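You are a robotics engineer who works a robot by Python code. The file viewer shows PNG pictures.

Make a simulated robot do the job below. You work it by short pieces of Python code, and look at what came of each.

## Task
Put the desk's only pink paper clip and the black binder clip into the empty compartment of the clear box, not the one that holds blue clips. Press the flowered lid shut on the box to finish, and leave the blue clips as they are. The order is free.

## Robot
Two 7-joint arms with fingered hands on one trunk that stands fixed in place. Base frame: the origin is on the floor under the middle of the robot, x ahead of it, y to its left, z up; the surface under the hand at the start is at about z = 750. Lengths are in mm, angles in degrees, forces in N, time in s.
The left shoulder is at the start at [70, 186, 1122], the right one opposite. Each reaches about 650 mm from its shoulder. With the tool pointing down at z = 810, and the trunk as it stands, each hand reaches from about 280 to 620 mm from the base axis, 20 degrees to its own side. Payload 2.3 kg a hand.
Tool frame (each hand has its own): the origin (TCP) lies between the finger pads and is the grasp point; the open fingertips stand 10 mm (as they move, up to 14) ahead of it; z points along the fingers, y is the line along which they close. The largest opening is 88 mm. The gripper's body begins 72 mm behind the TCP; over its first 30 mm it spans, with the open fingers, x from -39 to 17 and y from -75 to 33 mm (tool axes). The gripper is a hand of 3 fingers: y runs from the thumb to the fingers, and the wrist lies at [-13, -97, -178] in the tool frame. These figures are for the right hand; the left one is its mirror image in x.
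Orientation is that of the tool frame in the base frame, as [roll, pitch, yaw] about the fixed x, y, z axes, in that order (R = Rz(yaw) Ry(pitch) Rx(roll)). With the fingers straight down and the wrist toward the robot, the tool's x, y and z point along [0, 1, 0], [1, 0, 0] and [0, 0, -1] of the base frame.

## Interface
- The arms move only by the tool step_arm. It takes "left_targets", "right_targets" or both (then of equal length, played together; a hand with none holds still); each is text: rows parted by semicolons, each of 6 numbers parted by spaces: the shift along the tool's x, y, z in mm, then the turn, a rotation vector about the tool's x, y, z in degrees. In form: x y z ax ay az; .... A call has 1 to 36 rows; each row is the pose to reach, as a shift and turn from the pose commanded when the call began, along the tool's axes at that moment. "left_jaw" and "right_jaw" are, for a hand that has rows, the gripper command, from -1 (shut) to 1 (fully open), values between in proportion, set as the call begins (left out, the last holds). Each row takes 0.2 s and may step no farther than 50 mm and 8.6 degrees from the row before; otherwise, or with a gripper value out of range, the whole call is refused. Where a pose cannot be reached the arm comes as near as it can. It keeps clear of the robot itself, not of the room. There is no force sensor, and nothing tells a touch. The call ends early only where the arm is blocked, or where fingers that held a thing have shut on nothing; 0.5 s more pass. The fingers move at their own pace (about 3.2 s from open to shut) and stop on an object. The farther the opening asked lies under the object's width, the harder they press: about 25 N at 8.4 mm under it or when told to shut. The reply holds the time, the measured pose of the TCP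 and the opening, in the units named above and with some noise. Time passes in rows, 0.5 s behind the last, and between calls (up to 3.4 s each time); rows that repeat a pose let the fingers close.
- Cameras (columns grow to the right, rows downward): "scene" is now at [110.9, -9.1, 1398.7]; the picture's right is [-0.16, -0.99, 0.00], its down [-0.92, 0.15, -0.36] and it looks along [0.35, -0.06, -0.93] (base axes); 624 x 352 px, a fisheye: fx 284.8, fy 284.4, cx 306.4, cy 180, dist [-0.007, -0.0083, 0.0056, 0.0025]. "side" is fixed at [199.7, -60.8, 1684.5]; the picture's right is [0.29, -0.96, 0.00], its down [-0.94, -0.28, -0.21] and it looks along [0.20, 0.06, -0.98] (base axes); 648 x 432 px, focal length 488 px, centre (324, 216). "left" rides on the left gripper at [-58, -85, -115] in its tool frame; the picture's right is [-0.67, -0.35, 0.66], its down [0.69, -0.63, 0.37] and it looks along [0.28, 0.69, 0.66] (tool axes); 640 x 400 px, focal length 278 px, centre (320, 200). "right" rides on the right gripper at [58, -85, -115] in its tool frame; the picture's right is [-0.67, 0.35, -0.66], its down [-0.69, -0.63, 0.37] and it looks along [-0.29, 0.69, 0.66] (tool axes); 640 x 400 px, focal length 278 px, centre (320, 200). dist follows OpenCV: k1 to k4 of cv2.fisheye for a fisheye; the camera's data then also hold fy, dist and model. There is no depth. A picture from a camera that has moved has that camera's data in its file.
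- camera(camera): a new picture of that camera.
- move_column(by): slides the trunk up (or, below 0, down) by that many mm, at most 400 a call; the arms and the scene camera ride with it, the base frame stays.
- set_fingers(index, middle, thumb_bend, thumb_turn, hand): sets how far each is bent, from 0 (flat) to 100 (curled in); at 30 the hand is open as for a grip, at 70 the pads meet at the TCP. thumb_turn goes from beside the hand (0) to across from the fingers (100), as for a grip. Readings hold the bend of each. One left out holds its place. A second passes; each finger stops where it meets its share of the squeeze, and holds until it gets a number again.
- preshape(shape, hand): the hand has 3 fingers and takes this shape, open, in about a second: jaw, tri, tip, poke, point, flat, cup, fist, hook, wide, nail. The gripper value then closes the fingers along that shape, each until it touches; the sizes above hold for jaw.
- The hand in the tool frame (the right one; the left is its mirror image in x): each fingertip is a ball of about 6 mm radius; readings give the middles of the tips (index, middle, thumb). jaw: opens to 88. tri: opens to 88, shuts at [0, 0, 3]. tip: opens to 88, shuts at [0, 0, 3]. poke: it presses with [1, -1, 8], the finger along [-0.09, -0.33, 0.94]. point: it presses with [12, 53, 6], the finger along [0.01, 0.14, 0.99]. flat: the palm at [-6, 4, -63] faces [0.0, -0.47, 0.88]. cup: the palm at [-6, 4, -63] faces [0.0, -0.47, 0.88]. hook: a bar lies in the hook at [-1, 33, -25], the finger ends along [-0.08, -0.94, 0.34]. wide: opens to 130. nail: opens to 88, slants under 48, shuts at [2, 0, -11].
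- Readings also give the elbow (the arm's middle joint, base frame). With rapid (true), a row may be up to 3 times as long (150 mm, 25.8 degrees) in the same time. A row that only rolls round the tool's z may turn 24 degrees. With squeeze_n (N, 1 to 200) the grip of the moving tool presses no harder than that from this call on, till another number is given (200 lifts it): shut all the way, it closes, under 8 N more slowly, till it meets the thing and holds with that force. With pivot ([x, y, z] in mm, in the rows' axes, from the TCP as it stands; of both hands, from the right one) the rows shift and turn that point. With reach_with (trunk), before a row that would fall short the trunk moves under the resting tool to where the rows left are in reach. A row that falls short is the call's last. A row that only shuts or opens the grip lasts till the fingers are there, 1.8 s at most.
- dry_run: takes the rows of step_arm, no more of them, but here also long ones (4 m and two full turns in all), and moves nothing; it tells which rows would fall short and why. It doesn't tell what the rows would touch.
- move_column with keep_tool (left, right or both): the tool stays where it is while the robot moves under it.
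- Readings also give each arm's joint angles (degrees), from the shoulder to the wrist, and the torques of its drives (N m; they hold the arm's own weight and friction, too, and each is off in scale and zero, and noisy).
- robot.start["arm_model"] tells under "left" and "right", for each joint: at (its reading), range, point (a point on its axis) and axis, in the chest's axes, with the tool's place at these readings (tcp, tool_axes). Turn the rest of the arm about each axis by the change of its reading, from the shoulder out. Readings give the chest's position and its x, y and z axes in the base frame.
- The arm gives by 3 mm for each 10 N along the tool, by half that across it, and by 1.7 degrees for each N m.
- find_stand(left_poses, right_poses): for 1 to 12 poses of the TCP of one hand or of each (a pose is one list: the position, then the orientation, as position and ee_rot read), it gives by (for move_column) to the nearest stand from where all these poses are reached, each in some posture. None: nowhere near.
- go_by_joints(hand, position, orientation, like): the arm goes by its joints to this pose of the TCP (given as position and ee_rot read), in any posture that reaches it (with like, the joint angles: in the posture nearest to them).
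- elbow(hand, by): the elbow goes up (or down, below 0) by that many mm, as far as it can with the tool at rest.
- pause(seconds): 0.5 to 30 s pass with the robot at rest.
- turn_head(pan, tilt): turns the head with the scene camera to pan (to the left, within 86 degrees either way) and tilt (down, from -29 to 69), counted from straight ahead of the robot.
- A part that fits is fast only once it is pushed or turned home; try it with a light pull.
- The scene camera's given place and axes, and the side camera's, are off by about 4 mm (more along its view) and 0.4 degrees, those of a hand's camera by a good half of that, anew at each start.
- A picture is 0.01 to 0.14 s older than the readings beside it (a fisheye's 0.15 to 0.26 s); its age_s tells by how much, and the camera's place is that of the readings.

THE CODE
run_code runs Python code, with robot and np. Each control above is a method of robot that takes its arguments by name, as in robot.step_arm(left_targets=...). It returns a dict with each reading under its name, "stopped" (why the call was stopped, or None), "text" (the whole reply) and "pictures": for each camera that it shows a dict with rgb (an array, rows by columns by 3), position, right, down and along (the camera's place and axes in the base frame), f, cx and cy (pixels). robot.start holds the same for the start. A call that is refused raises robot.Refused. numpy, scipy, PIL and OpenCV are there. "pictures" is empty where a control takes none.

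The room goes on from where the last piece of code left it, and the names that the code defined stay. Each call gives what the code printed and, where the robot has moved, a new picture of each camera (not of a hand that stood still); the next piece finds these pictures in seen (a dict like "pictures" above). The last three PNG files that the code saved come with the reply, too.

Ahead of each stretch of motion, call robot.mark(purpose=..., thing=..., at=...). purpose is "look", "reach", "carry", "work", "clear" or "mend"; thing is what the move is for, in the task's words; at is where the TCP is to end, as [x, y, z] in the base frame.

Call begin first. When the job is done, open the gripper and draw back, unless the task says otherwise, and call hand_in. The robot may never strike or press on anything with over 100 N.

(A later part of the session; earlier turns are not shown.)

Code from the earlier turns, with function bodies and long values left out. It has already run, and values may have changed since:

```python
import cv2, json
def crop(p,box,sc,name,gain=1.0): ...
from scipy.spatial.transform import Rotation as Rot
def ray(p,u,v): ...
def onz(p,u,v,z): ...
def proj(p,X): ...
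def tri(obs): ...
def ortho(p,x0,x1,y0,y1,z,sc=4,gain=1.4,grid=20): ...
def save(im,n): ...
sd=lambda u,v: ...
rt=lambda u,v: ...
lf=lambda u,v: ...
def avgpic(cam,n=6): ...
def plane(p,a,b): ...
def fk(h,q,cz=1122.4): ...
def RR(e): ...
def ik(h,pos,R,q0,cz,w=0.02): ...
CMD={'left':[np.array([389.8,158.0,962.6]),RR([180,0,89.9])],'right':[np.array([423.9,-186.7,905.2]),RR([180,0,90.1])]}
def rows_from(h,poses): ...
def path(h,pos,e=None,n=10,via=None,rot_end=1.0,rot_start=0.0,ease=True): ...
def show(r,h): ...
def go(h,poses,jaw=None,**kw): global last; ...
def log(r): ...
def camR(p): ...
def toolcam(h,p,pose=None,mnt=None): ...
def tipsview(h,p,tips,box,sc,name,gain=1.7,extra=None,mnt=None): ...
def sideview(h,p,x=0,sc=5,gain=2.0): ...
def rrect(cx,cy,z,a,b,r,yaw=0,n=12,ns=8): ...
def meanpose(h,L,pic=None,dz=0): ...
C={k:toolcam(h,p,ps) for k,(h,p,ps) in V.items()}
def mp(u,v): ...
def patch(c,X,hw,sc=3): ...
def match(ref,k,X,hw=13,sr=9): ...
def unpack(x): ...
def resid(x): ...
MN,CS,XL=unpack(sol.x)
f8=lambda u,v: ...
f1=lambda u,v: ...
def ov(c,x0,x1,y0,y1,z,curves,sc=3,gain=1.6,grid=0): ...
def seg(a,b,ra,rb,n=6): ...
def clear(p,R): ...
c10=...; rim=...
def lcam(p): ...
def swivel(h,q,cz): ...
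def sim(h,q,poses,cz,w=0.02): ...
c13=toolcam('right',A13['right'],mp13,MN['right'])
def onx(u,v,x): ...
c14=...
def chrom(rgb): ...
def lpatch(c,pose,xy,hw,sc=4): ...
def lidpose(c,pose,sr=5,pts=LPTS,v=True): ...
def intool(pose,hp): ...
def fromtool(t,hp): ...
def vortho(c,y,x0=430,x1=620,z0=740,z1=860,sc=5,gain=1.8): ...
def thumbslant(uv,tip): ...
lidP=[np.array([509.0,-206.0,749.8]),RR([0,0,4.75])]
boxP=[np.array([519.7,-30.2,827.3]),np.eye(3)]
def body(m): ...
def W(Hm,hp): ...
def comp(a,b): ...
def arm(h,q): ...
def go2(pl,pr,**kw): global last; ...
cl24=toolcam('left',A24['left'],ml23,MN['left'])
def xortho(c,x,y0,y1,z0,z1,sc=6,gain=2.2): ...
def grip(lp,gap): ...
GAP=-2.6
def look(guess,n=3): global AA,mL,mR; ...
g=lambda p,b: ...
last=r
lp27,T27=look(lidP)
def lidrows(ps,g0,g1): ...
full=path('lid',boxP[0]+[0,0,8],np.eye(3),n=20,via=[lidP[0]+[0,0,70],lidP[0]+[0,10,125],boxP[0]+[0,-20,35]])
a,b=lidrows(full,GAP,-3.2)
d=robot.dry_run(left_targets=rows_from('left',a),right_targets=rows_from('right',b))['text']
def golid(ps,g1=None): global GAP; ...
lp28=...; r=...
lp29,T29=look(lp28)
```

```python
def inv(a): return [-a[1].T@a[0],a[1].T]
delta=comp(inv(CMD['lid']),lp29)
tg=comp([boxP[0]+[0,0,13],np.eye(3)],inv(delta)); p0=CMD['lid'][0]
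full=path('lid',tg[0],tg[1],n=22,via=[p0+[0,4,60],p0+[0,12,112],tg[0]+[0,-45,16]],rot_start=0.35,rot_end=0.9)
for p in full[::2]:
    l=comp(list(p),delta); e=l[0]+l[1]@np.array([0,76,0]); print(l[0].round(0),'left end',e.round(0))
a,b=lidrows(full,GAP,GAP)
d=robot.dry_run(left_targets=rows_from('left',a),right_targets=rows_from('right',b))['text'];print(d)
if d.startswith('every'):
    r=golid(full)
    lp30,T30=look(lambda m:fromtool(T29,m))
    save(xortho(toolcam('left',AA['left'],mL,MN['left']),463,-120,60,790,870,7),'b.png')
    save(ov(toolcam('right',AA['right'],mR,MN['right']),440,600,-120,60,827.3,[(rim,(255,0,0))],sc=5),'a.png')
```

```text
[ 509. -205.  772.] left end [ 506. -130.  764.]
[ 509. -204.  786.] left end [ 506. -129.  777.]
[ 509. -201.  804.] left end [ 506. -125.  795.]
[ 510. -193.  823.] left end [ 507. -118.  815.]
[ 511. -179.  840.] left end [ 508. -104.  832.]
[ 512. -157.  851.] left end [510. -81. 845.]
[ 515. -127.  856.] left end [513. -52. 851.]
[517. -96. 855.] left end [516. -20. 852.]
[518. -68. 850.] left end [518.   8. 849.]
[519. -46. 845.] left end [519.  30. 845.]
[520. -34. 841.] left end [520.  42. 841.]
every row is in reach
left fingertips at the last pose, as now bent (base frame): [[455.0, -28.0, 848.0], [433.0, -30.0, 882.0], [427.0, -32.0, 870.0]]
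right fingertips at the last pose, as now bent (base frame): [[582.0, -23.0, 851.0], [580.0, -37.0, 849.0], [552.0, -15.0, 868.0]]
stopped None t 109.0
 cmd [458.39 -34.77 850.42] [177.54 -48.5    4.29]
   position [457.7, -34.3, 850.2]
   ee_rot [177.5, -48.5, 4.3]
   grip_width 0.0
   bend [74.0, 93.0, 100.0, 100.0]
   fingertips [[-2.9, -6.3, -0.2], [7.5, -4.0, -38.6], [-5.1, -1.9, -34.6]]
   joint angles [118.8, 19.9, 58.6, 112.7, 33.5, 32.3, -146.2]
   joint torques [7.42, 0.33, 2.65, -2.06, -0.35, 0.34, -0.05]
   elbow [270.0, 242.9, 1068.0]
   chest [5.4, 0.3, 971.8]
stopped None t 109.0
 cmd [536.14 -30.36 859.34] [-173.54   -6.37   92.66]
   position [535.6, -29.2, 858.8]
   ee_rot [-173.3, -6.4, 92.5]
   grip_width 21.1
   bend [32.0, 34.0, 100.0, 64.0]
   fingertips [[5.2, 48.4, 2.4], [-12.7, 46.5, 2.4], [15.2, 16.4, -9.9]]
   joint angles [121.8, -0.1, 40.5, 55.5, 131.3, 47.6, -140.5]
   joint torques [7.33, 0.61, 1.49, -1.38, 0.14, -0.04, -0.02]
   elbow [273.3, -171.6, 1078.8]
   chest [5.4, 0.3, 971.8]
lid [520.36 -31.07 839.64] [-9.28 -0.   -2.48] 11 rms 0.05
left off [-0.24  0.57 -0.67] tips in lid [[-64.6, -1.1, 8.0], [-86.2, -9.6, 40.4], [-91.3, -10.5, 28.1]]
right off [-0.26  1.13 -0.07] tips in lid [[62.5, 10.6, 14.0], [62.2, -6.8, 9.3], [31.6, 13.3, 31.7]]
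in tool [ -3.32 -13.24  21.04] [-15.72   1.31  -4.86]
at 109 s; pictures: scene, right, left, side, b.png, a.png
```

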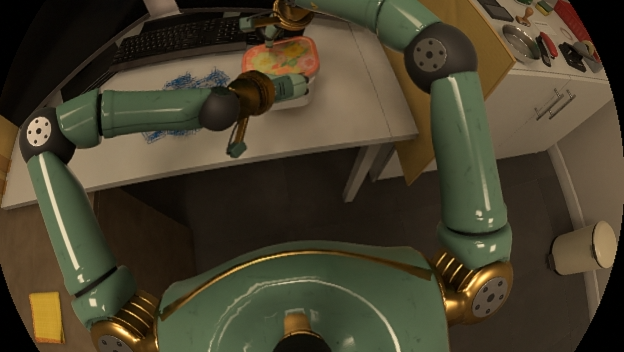

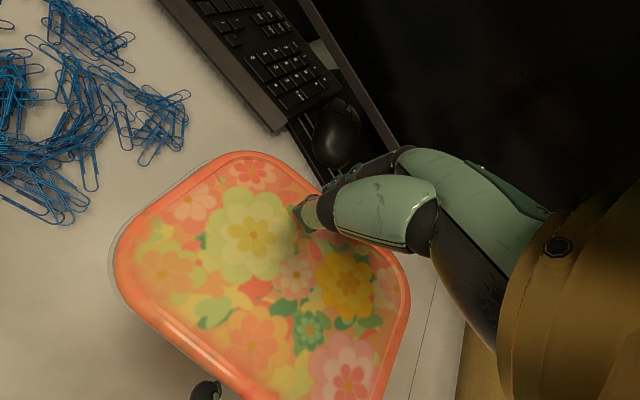

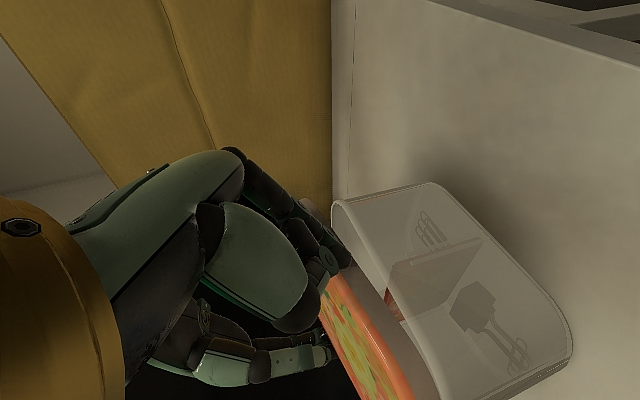

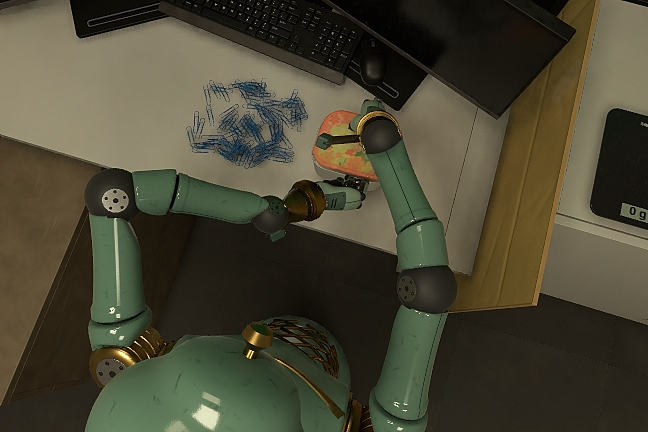

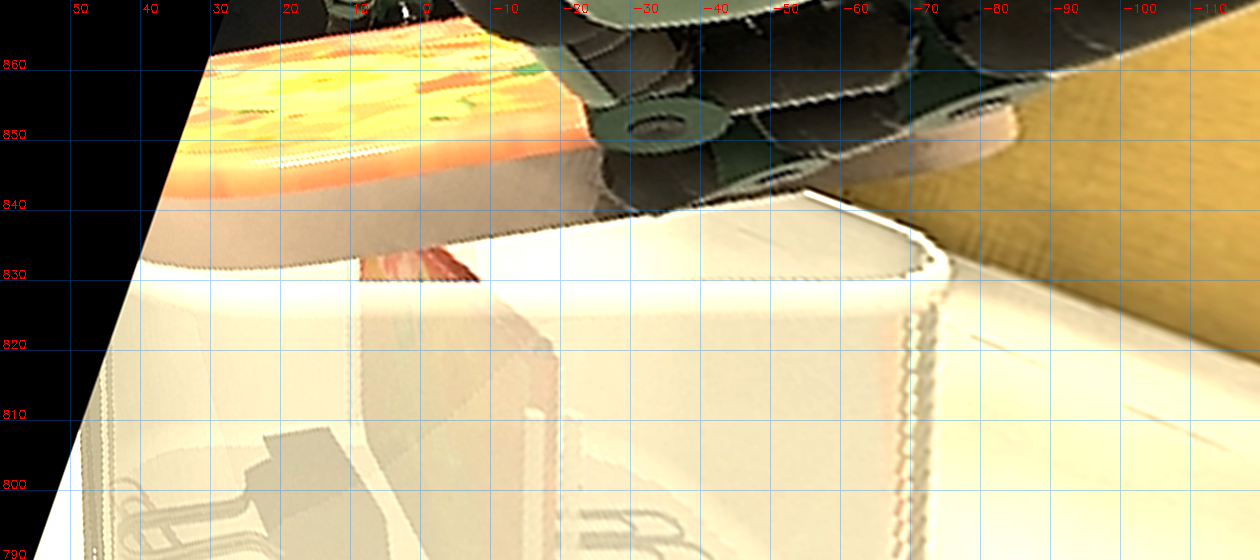

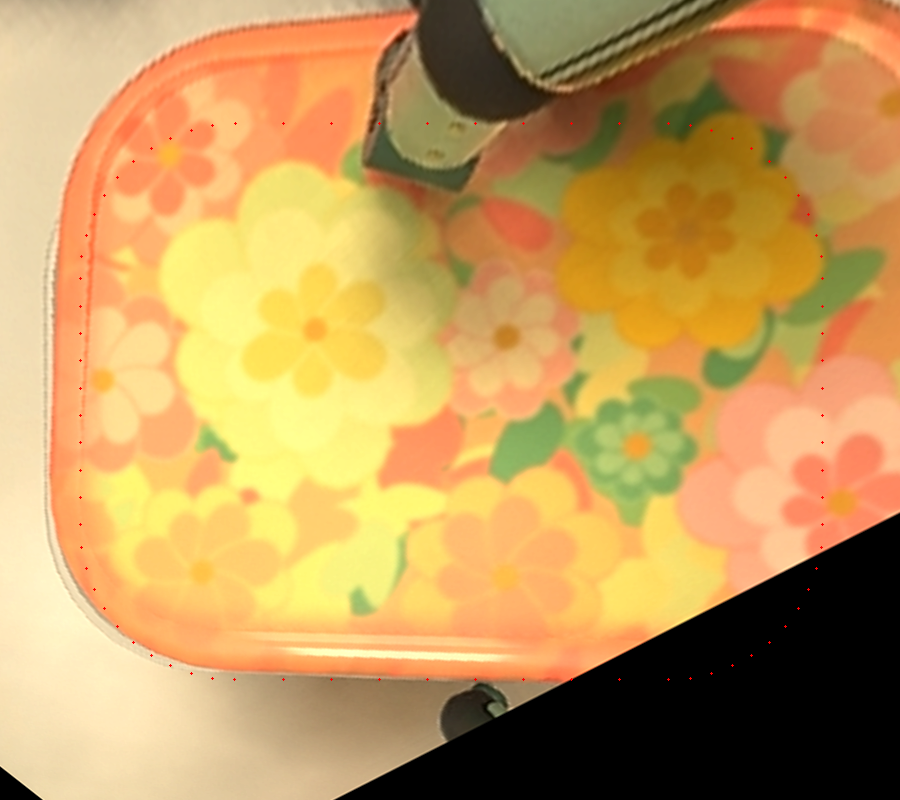

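```python
lp31,T31=look(lp30,5)
cl=toolcam('left',AA['left'],mL,MN['left']); cr=toolcam('right',AA['right'],mR,MN['right'])
sC=dict(CS['s']);sC['rgb']=avgpic('side',5)[0]['rgb']
def draw(c,box,sc,curves,gain=1.7):
    im=cv2.resize(np.clip(c['rgb'][box[1]:box[3],box[0]:box[2]]*gain,0,255).astype(np.uint8),None,fx=sc,fy=sc,interpolation=cv2.INTER_CUBIC)
    for cu,col in curves:
        for q in (proj(c,cu)-box[:2]+.5)*sc-.5: cv2.circle(im,(int(round(q[0])),int(round(q[1]))),1,col,-1)
    return im
def lidc(lp,z=0): return rrect(0,0,z,57.7,76.2,33)@lp[1].T+lp[0]
def boxc(x,y,yaw): return [(rrect(x,y,827.3,55.6,74.3,31,yaw),(255,0,0)),(rrect(x,y,752,51,70,27,yaw),(0,200,0))]
cv_=boxc(519.7,-23.2,0)+[(lidc(lp31),(0,0,255))]
save(draw(cl,(290,165,590,400),4,cv_),'a.png'); save(draw(cr,(90,130,290,400),4,cv_),'b.png'); save(draw(sC,(295,95,410,205),8,cv_,1.4),'c.png')
for n,X in (('b2',[632,131,750.3]),('b3',[558,99,750.3]),('b4',[518,106,750.3]),('b6',[492,102,750.5])):
    C['tmp']=cr;C['ref']=CS['l1'];mx,Y=match('ref','tmp',X,12,5);print(n,mx,Y-X)
```

```text
lid [520.37 -31.06 839.62] [-9.25  0.01 -2.48] 11 rms 0.05
left off [-0.24  0.57 -0.67] tips in lid [[-64.6, -1.1, 8.1], [-86.2, -9.6, 40.5], [-91.3, -10.5, 28.1]]
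right off [-0.26  1.13 -0.07] tips in lid [[62.5, 10.6, 14.0], [62.2, -6.8, 9.4], [31.6, 13.3, 31.7]]
in tool [ -3.32 -13.24  21.06] [-15.69   1.32  -4.85]
b2 0.9293621182441711 [ 1.   -0.33  0.  ]
b3 0.9444475173950195 [1. 0. 0.]
b4 0.9681546688079834 [ 0.67 -0.67  0.  ]
b6 0.8839196562767029 [ 1.   -0.33  0.  ]
at 109 s; pictures: a.png, b.png, c.png
```

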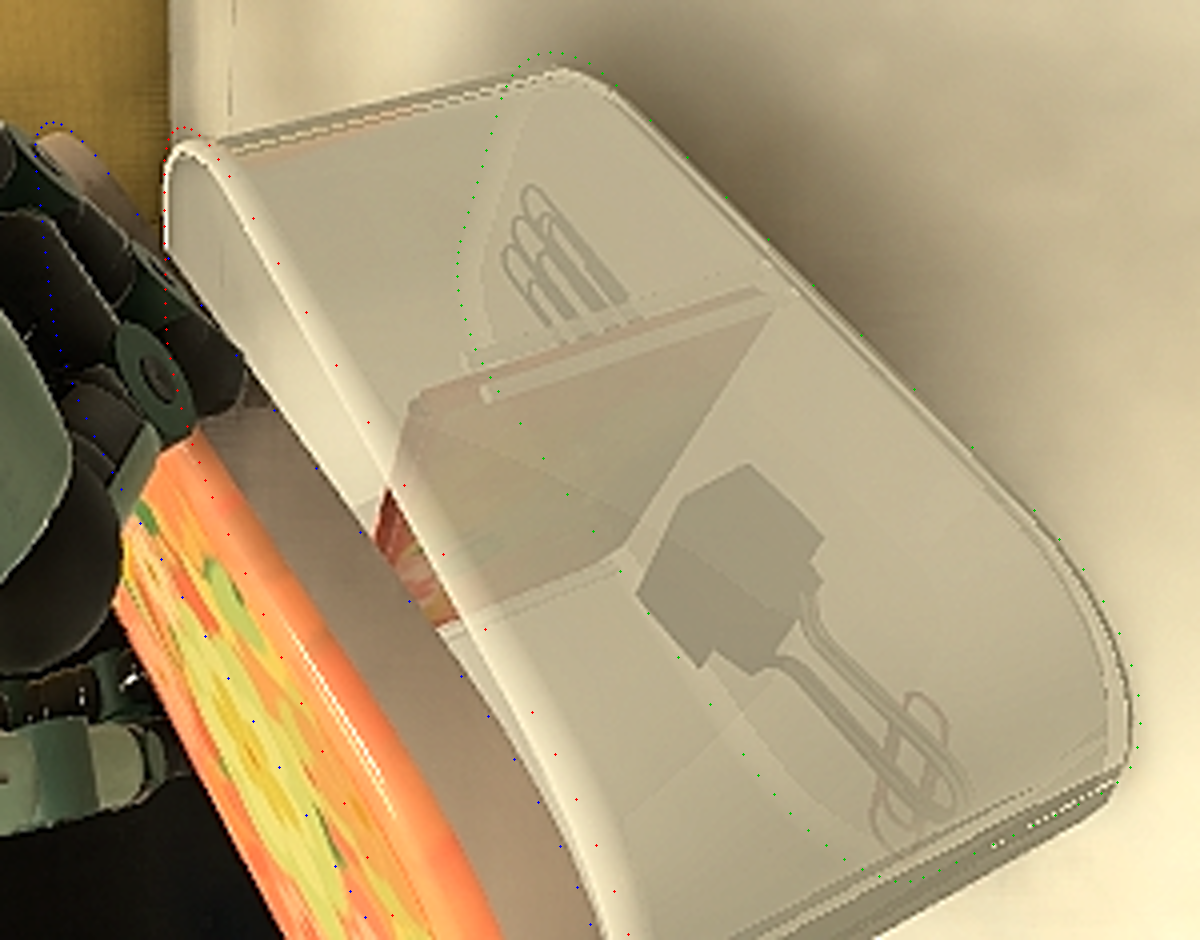

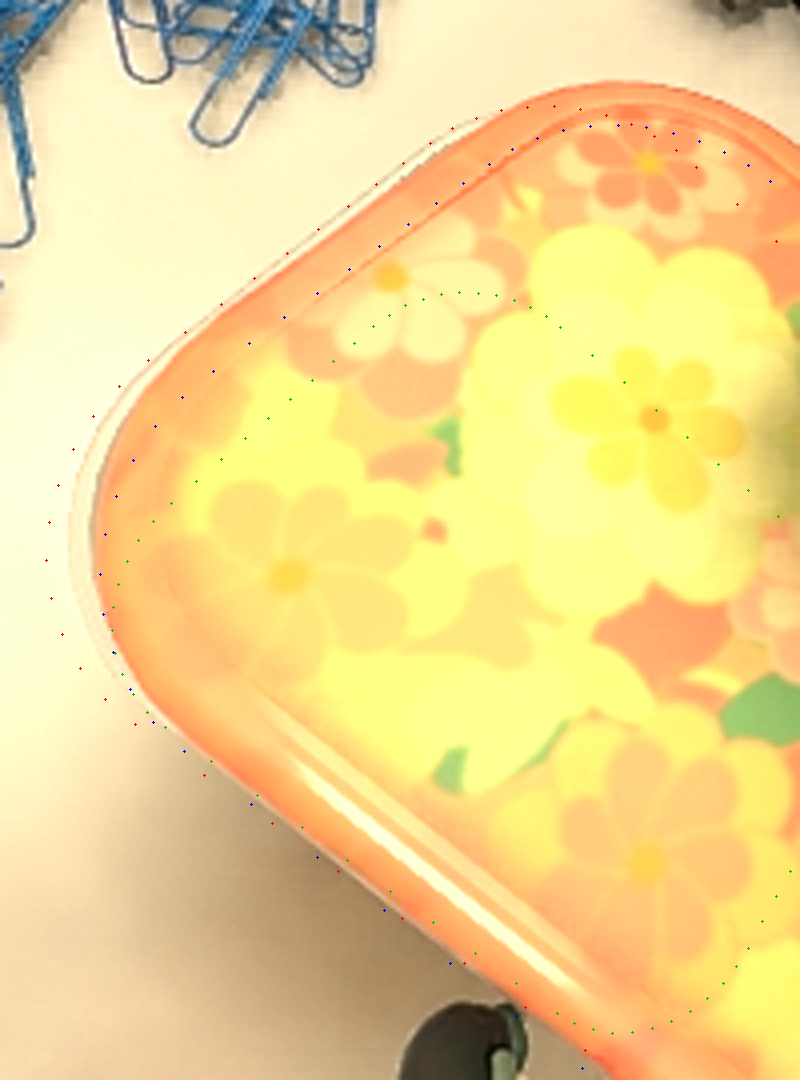

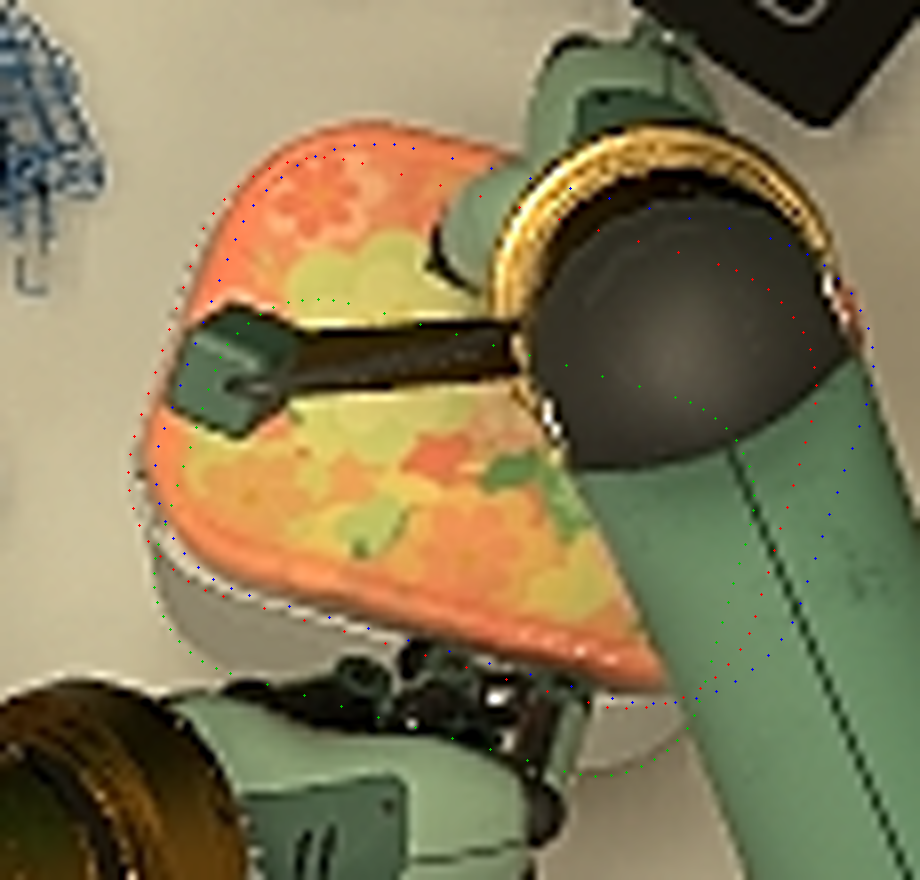

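```python
def straight(c,x,y,yaw,z,a,b,r,w=7,sc=8,gain=1.5):
    # unrolled strip along the outline: rows from +w (outside) to -w (inside)
    base=rrect(x,y,z,a,b,r,yaw,n=110,ns=200); out=rrect(x,y,z,a+1,b+1,r+1,yaw,n=110,ns=200)-base
    d=np.arange(w,-w,-1/sc); X=base[None]+d[:,None,None]*out[None]
    uv=proj(c,X.reshape(-1,3)).astype(np.float32).reshape(len(d),-1,2)
    im=np.clip(cv2.remap(c['rgb'],uv[...,0],uv[...,1],cv2.INTER_CUBIC)*gain,0,255).astype(np.uint8)
    im[w*sc,::6]=(255,0,0); im[(w-2)*sc,::12]=(0,0,255); im[(w+2)*sc,::12]=(0,0,255); im[-2:]=0
    for k,t in enumerate(('far-left corner | LEFT','near-left | NEAR','near-right | RIGHT','far-right | FAR')): cv2.putText(im,t,(310*k+2,10),0,0.35,(255,0,255),1); im[:,310*k]=0
    return im
ims=[straight(c,519.7,-30.2,0,827.5,55.6,74.3,33.5) for c in (CS['l7'],c10,CS['l1'],CS['r1'],CS['r0'],CS['l8'])]+[straight(c,521,-23.5,-1,827.5,55.6,74.3,33.5) for c in (cr,cl,sC)]
save(np.vstack(ims),'a.png')
ims=[straight(c,519.9,-200.2,0,z,57.7,76.2,35.5) for c,z in ((c13,761),(c14,761),(c13,750),(c14,750),(CS['r8'],761),(CS['r1'],750))]+[straight(c,509,-206,4.75,749.8,57.7,76.2,35.5) for c in (cl24,)]
save(np.vstack(ims),'b.png')
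```

```text
at 109 s; pictures: a.png, b.png
```

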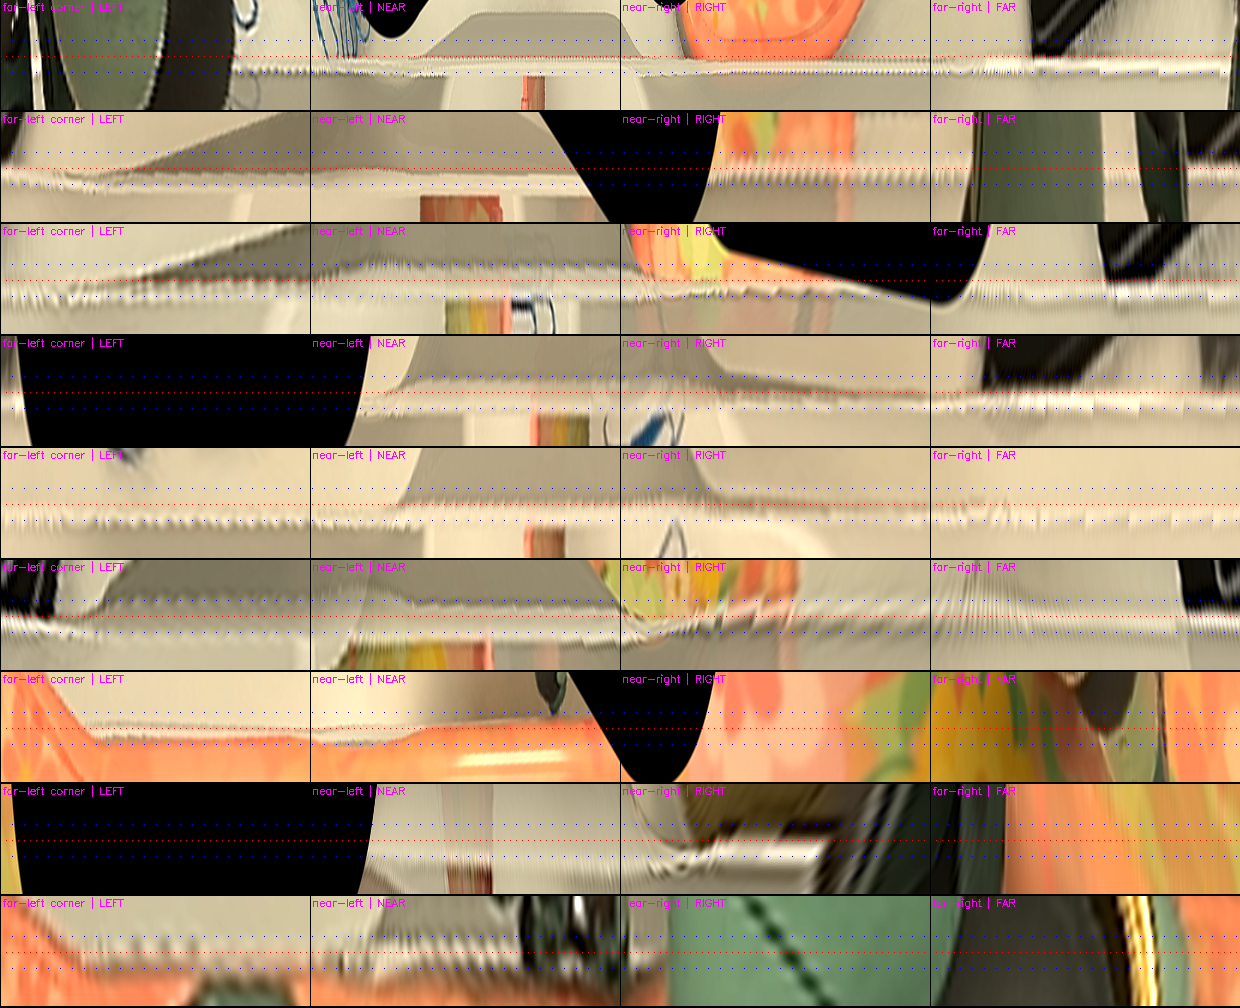

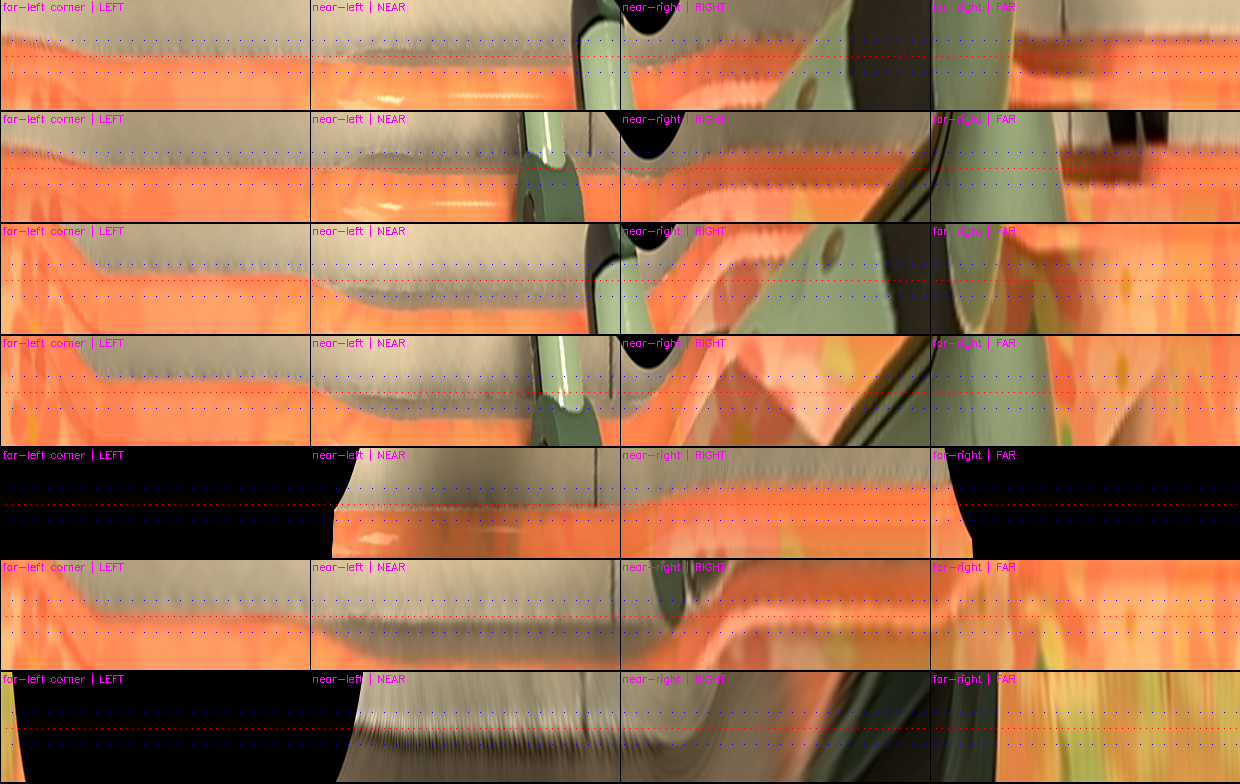

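```python
def about(pose,piv,dp,rv):
    Rv=Rot.from_rotvec(rv,degrees=True).as_matrix(); return [piv+dp+Rv@(pose[0]-piv),Rv@pose[1]]
piv=lp31[0]+lp31[1]@np.array([0,-3,9])
tg=about(CMD['lid'],piv,np.array([-0.1,0.8,-10.2]),[-5,0,1.5])
r=golid(path('lid',tg[0],tg[1],n=6))
def status(guess,bx):
    global cl,cr,sC
    lp,T=look(guess,4)
    cl=toolcam('left',AA['left'],mL,MN['left']); cr=toolcam('right',AA['right'],mR,MN['right'])
    sC=dict(CS['s']);sC['rgb']=avgpic('side',4)[0]['rgb']
    cv_=[(rrect(bx[0],bx[1],828,55.2,73.9,33,bx[2]),(255,0,0)),(rrect(bx[0],bx[1],752,50.5,69,28,bx[2]),(0,200,0)),(rrect(0,0,0,57.1,75.9,35)@lp[1].T+lp[0],(0,0,255))]
    save(draw(cl,(290,165,590,400),4,cv_),'a.png'); save(np.hstack([draw(cr,(90,130,290,400),4,cv_,1.4),draw(sC,(295,85,410,220),8,cv_,1.4)]),'b.png')
    C['tmp']=cr; print('ref',[(match('ref','tmp',X,12,5)[1]-X)[:2].round(1).tolist() for X in ([632,131,750.3],[558,99,750.3],[518,106,750.3])])
    return lp,T
cl31=cl;cr31=cr
lp32,T32=status([np.array([520.3,-29,829.8]),RR([-1,0,-1])],(520.6,-22.9,-1))
```

```text
stopped None t 111.5
 cmd [458.34 -35.47 840.37] [170.11 -47.82  11.33]
   position [456.7, -34.3, 840.8]
   ee_rot [169.8, -47.8, 11.6]
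   grip_width 0.0
   bend [74.0, 93.0, 100.0, 100.0]
   fingertips [[-2.9, -6.3, -0.2], [7.5, -4.0, -38.6], [-5.1, -1.9, -34.6]]
   joint angles [111.2, 23.5, 62.4, 114.7, 23.6, 36.1, -141.3]
   joint torques [7.03, 0.43, 2.81, -1.26, -0.34, 0.32, -0.03]
   elbow [273.3, 257.2, 1040.0]
   chest [5.3, 0.4, 971.9]
stopped None t 111.5
 cmd [535.96 -28.25 848.87] [-173.24   -1.37   94.14]
   position [535.7, -27.8, 847.6]
   ee_rot [-173.2, -1.3, 93.9]
   grip_width 20.2
   bend [32.0, 33.0, 100.0, 64.0]
   fingertips [[5.5, 46.9, 2.6], [-10.5, 46.6, 3.4], [15.2, 16.4, -9.9]]
   joint angles [120.6, -3.5, 39.1, 53.5, 129.3, 49.4, -140.7]
   joint torques [7.32, 0.89, 0.91, -0.91, 0.02, 0.04, 0.03]
   elbow [275.2, -161.0, 1072.3]
   chest [5.3, 0.4, 971.9]
lid [519.84 -25.78 828.38] [ 0.41 -0.32  1.19] 12 rms 0.2
left off [-0.75  1.19 -0.59] tips in lid [[-64.7, -1.2, 9.0], [-86.4, -0.4, 42.5], [-91.6, -4.3, 30.8]]
right off [-0.64  0.75 -0.49] tips in lid [[61.4, 6.0, 11.6], [61.8, -10.0, 10.6], [32.3, 14.0, 28.0]]
in tool [  2.33 -12.84  21.73] [-0.95  0.85 -2.81]
ref [[0.7, 0.3], [0.7, 0.7], [0.7, -0.3]]
at 111 s; pictures: scene, right, left, side, a.png, b.png
```

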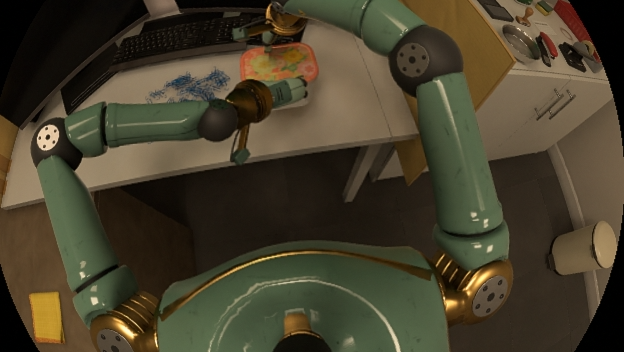

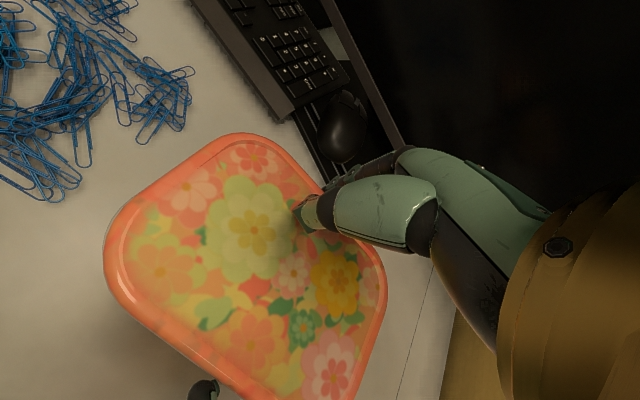

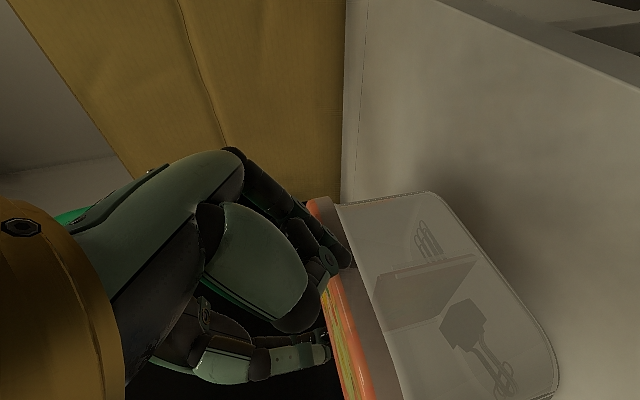

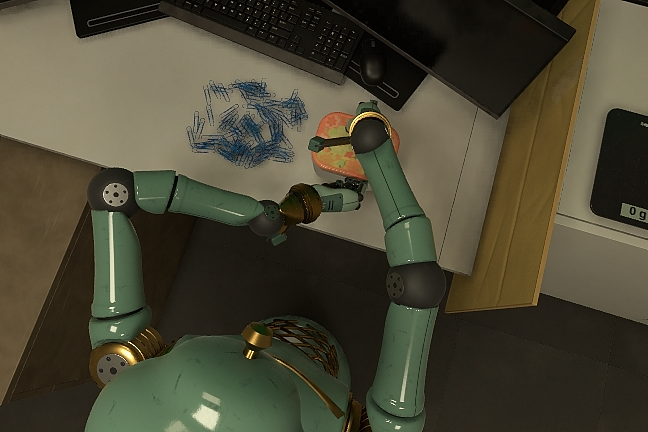

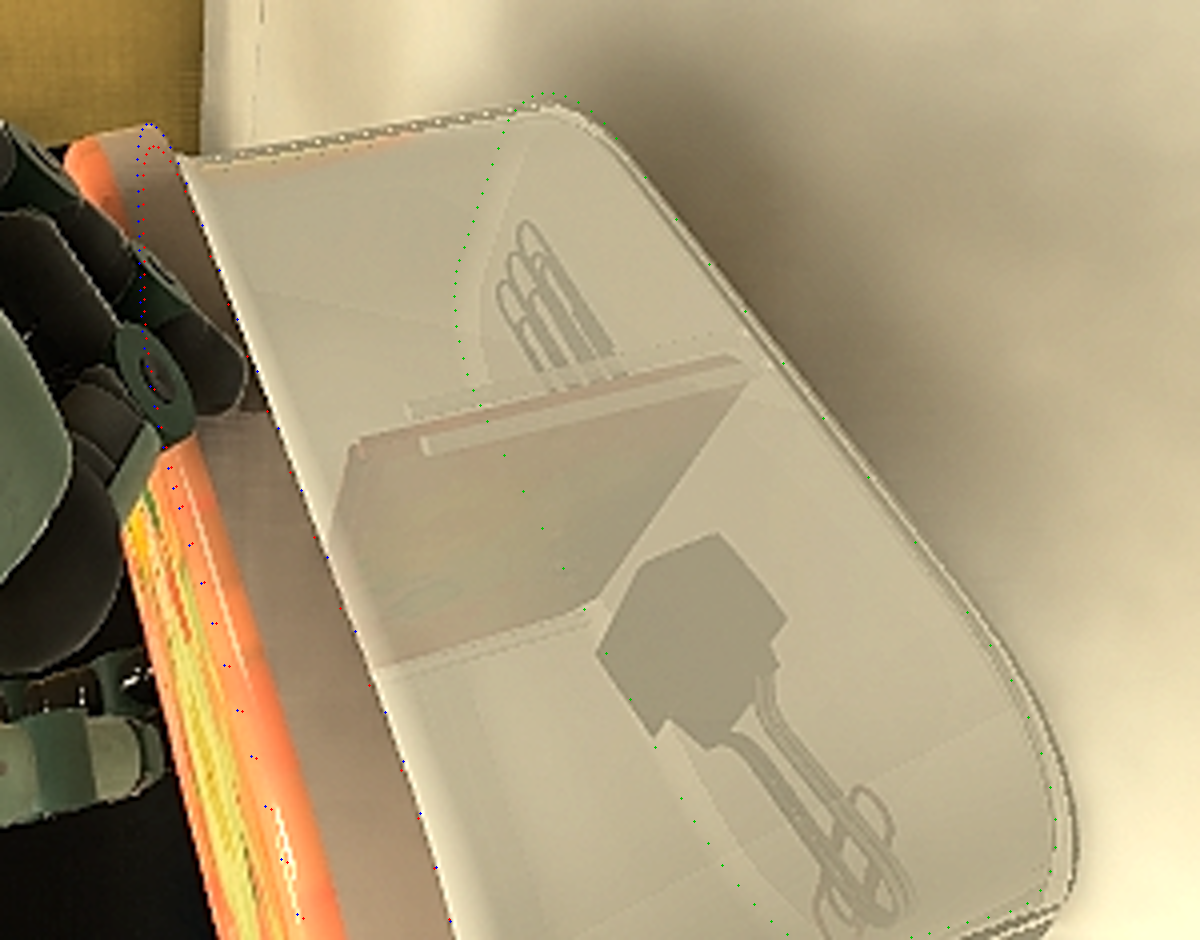

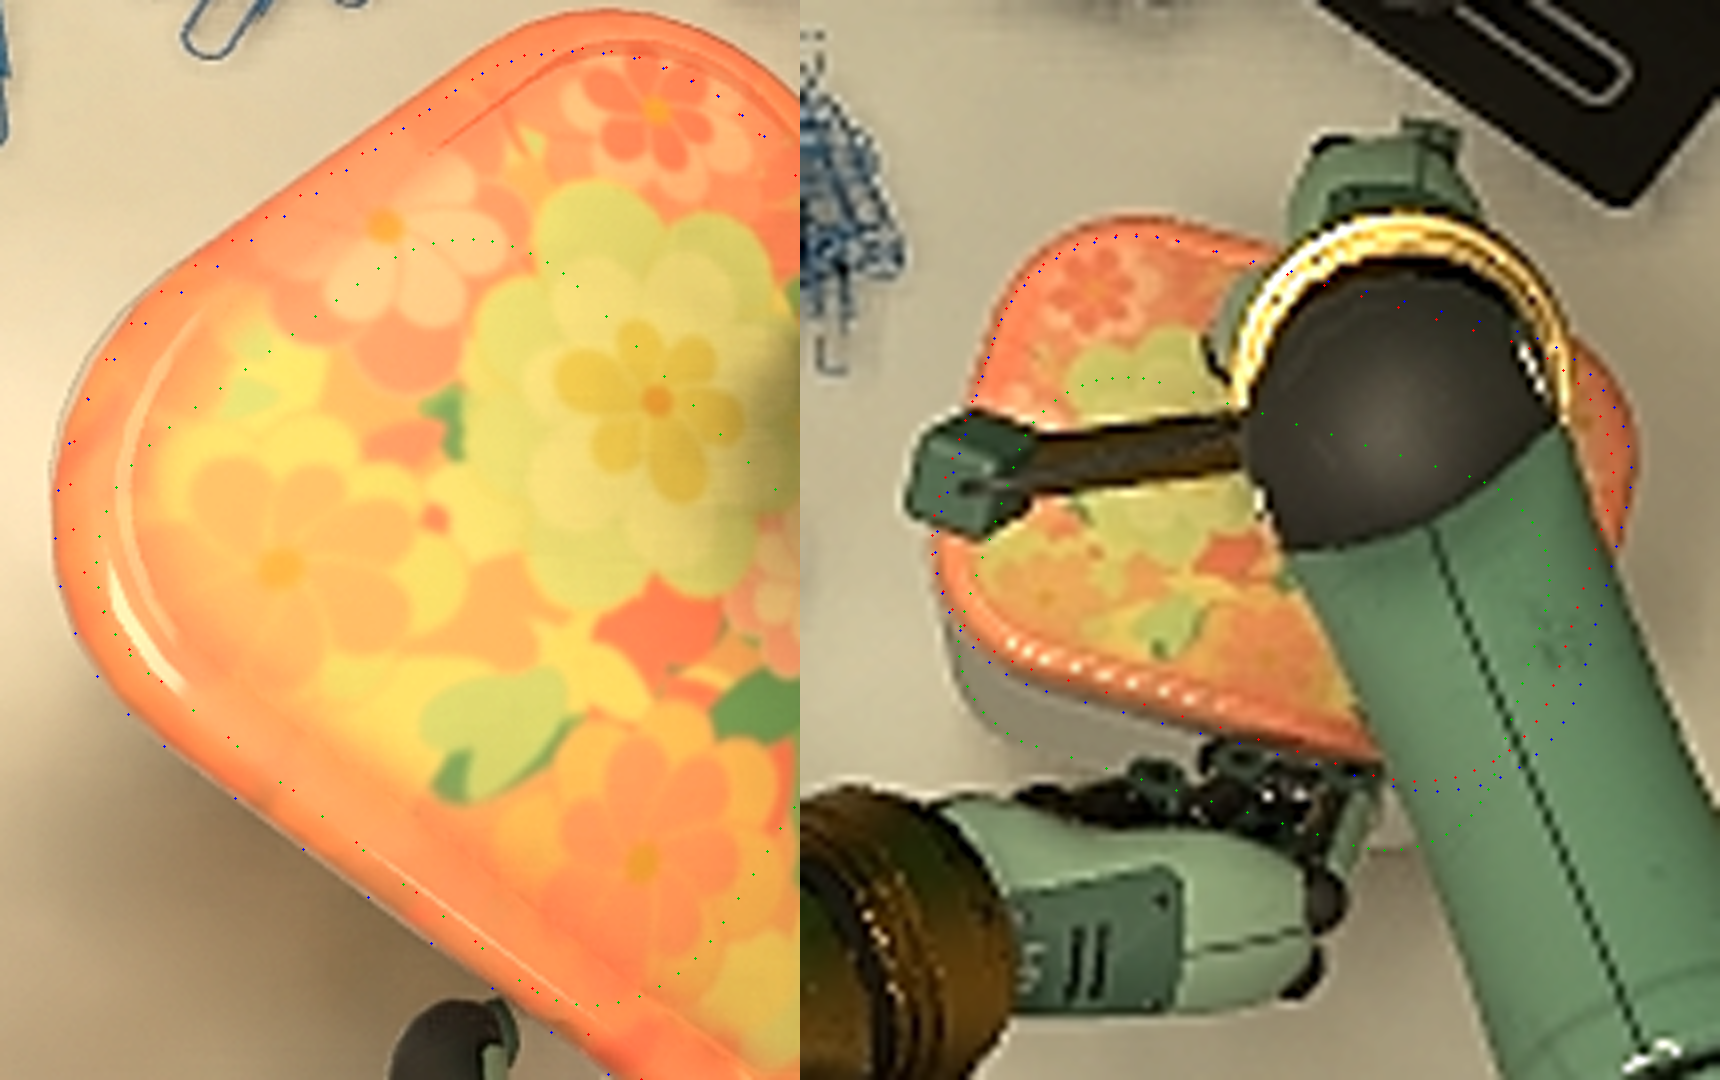

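```python
def enh(im,lo=120,hi=215): return np.clip((im.astype(float).mean(2)-lo)*255/(hi-lo),0,255).astype(np.uint8)
def fl(c):
    im=np.dstack([enh(ortho(c,455,580,-105,60,752.3,sc=5,gain=1.7,grid=0))]*3).copy()
    for x in range(460,580,10):
        for y in range(-100,60,10): cv2.circle(im,((60-y)*5,(580-x)*5),1,(255,0,0),-1)
        cv2.putText(im,str(x),(2,(580-x)*5),0,0.4,(255,0,0),1)
    for y in range(-100,60,10): cv2.putText(im,str(y),((60-y)*5-8,12),0,0.4,(255,0,0),1)
    return im
save(np.vstack([np.hstack([fl(CS['l7']),fl(cl31)]),np.hstack([fl(cl),fl(sC)])]),'a.png')
save(np.hstack([ortho(c,340,700,-320,80,749.8,sc=2,gain=1.7) for c in (cl31,cl)]),'b.png')
```

```text
at 111 s; pictures: a.png, b.png
```

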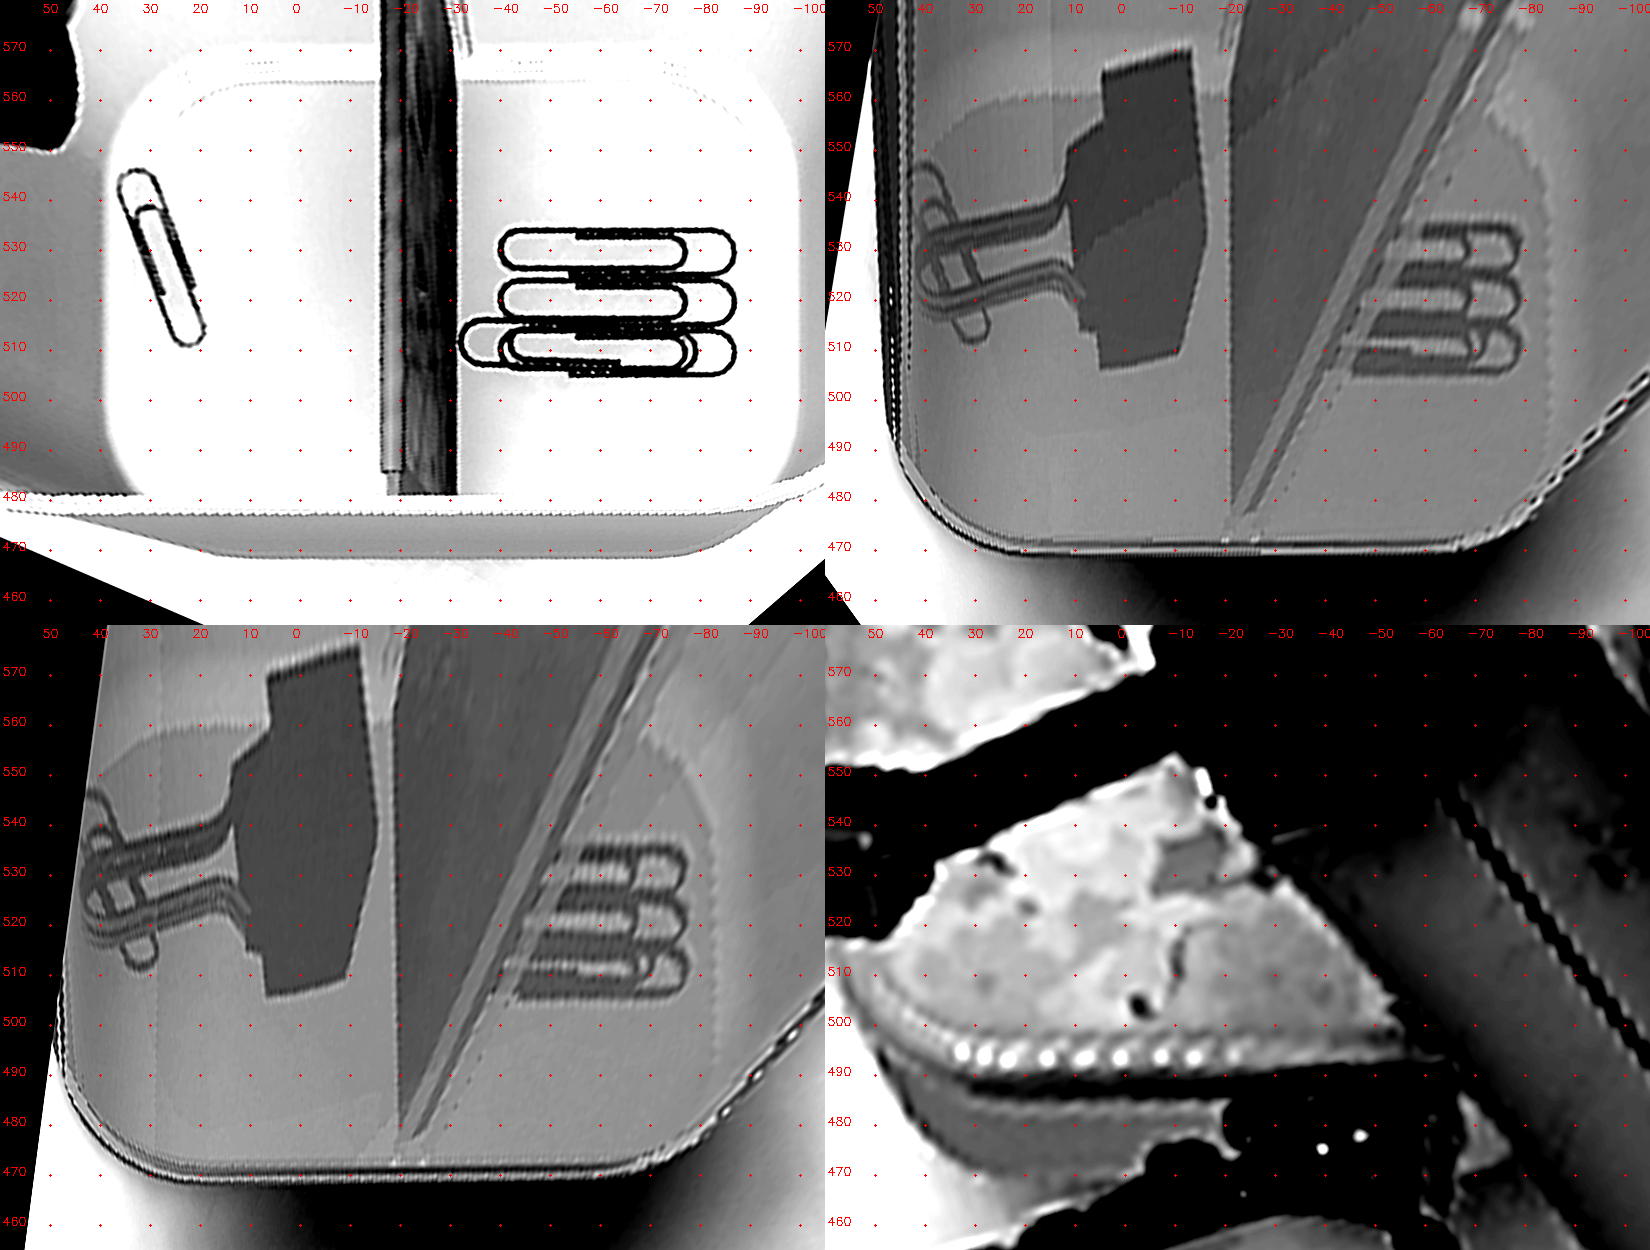

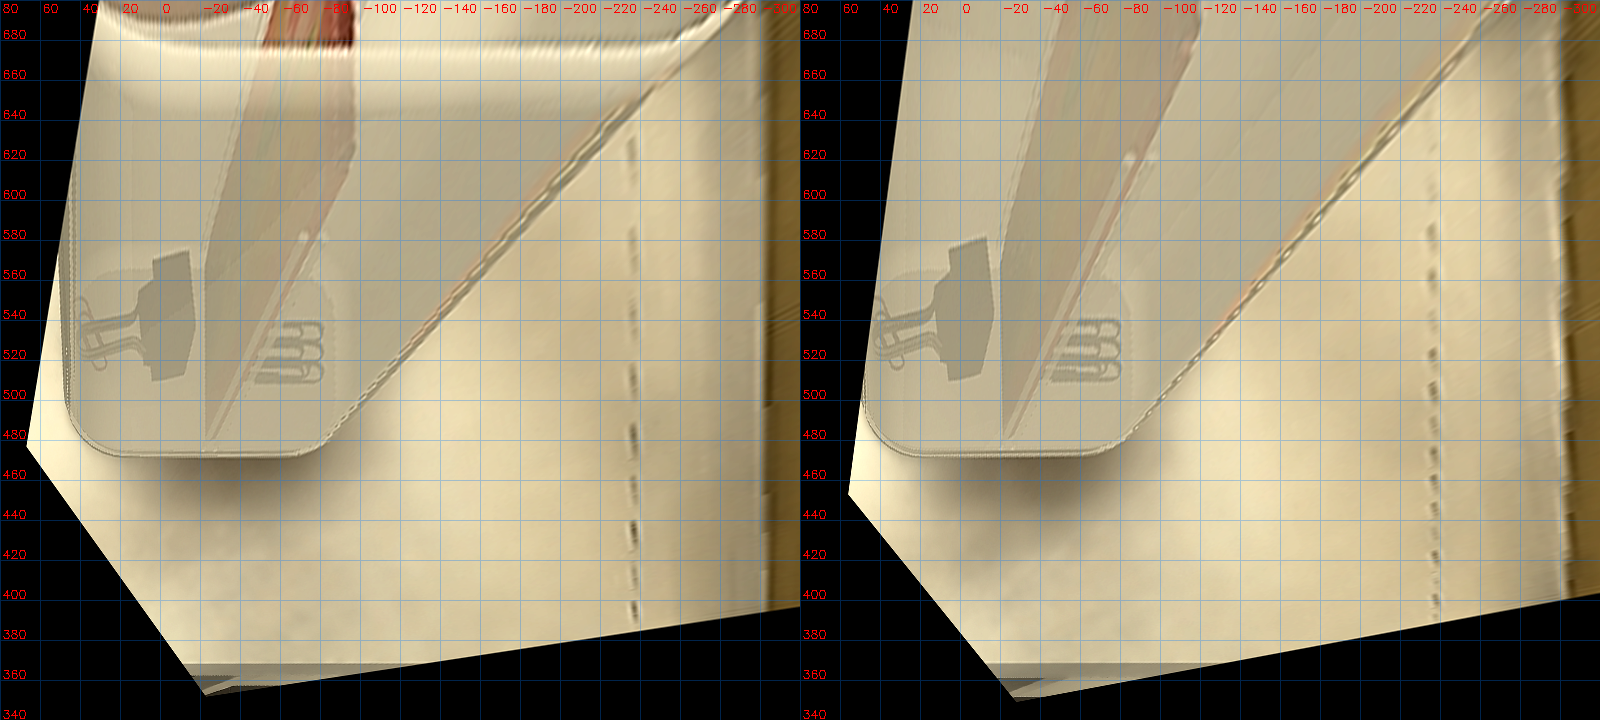

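```python
piv=lp32[0]+lp32[1]@np.array([0,-1.5,10]); b0=CMD['lid']
ps=[about(b0,piv,np.array(d),rv) for d,rv in (([0,0.2,1.0],[1,0,0]),([0.1,1.4,1.8],[2,0,-.1]),([0.2,3.2,1.8],[2,0,-.3]),([0.3,4.6,1.3],[2,0,-.5]),([0.3,4.9,0.2],[1,0,-.5]),([0.3,4.9,-1.0],[0,0,-.5]))]
r=golid(ps)
cl32=cl
lp33,T33=status([lp32[0]+[0,4.5,-1],lp32[1]],(520.2,-20.9,0.6))
save(np.hstack([fl(cl32),fl(cl)]),'c.png')
```

```text
stopped None t 113.2
 cmd [458.58 -30.03 839.37] [170.11 -47.82  10.83]
   position [458.1, -28.6, 840.6]
   ee_rot [170.1, -47.6, 10.9]
   grip_width 0.0
   bend [74.0, 93.0, 100.0, 100.0]
   fingertips [[-2.9, -6.3, -0.2], [7.5, -4.0, -38.6], [-5.1, -1.9, -34.6]]
   joint angles [110.6, 25.3, 62.7, 115.0, 24.4, 35.0, -143.4]
   joint torques [6.61, 0.28, 2.88, -1.54, -0.4, 0.13, -0.05]
   elbow [271.5, 265.5, 1037.0]
   chest [6.5, 0.1, 973.5]
stopped None t 113.2
 cmd [536.25 -23.48 847.87] [-173.24   -1.37   93.64]
   position [535.5, -23.5, 845.1]
   ee_rot [-173.0, -1.2, 93.4]
   grip_width 20.7
   bend [30.0, 33.0, 100.0, 64.0]
   fingertips [[7.1, 49.2, 3.2], [-9.3, 46.5, 3.8], [15.2, 16.4, -9.9]]
   joint angles [119.8, -4.6, 39.3, 52.0, 129.1, 50.2, -140.1]
   joint torques [8.09, 0.73, 1.11, -1.24, -0.03, -0.17, 0.05]
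   elbow [276.2, -153.9, 1068.6]
   chest [6.5, 0.1, 973.5]
lid [520.49 -21.14 825.33] [-5.51  1.91  0.39] 12 rms 0.2
left off [-0.12  1.41  0.12] tips in lid [[-64.8, -2.2, 9.1], [-87.6, -4.9, 41.6], [-92.5, -7.6, 29.4]]
right off [-0.3   0.75 -1.16] tips in lid [[63.0, 6.9, 15.2], [61.2, -9.5, 13.0], [31.1, 11.3, 31.8]]
in tool [  2.07 -12.63  23.13] [-6.7   3.09 -3.04]
ref [[1.3, 0.7], [1.3, 1.0], [1.3, 0.3]]
at 113 s; pictures: scene, right, left, side, a.png, b.png, c.png
```

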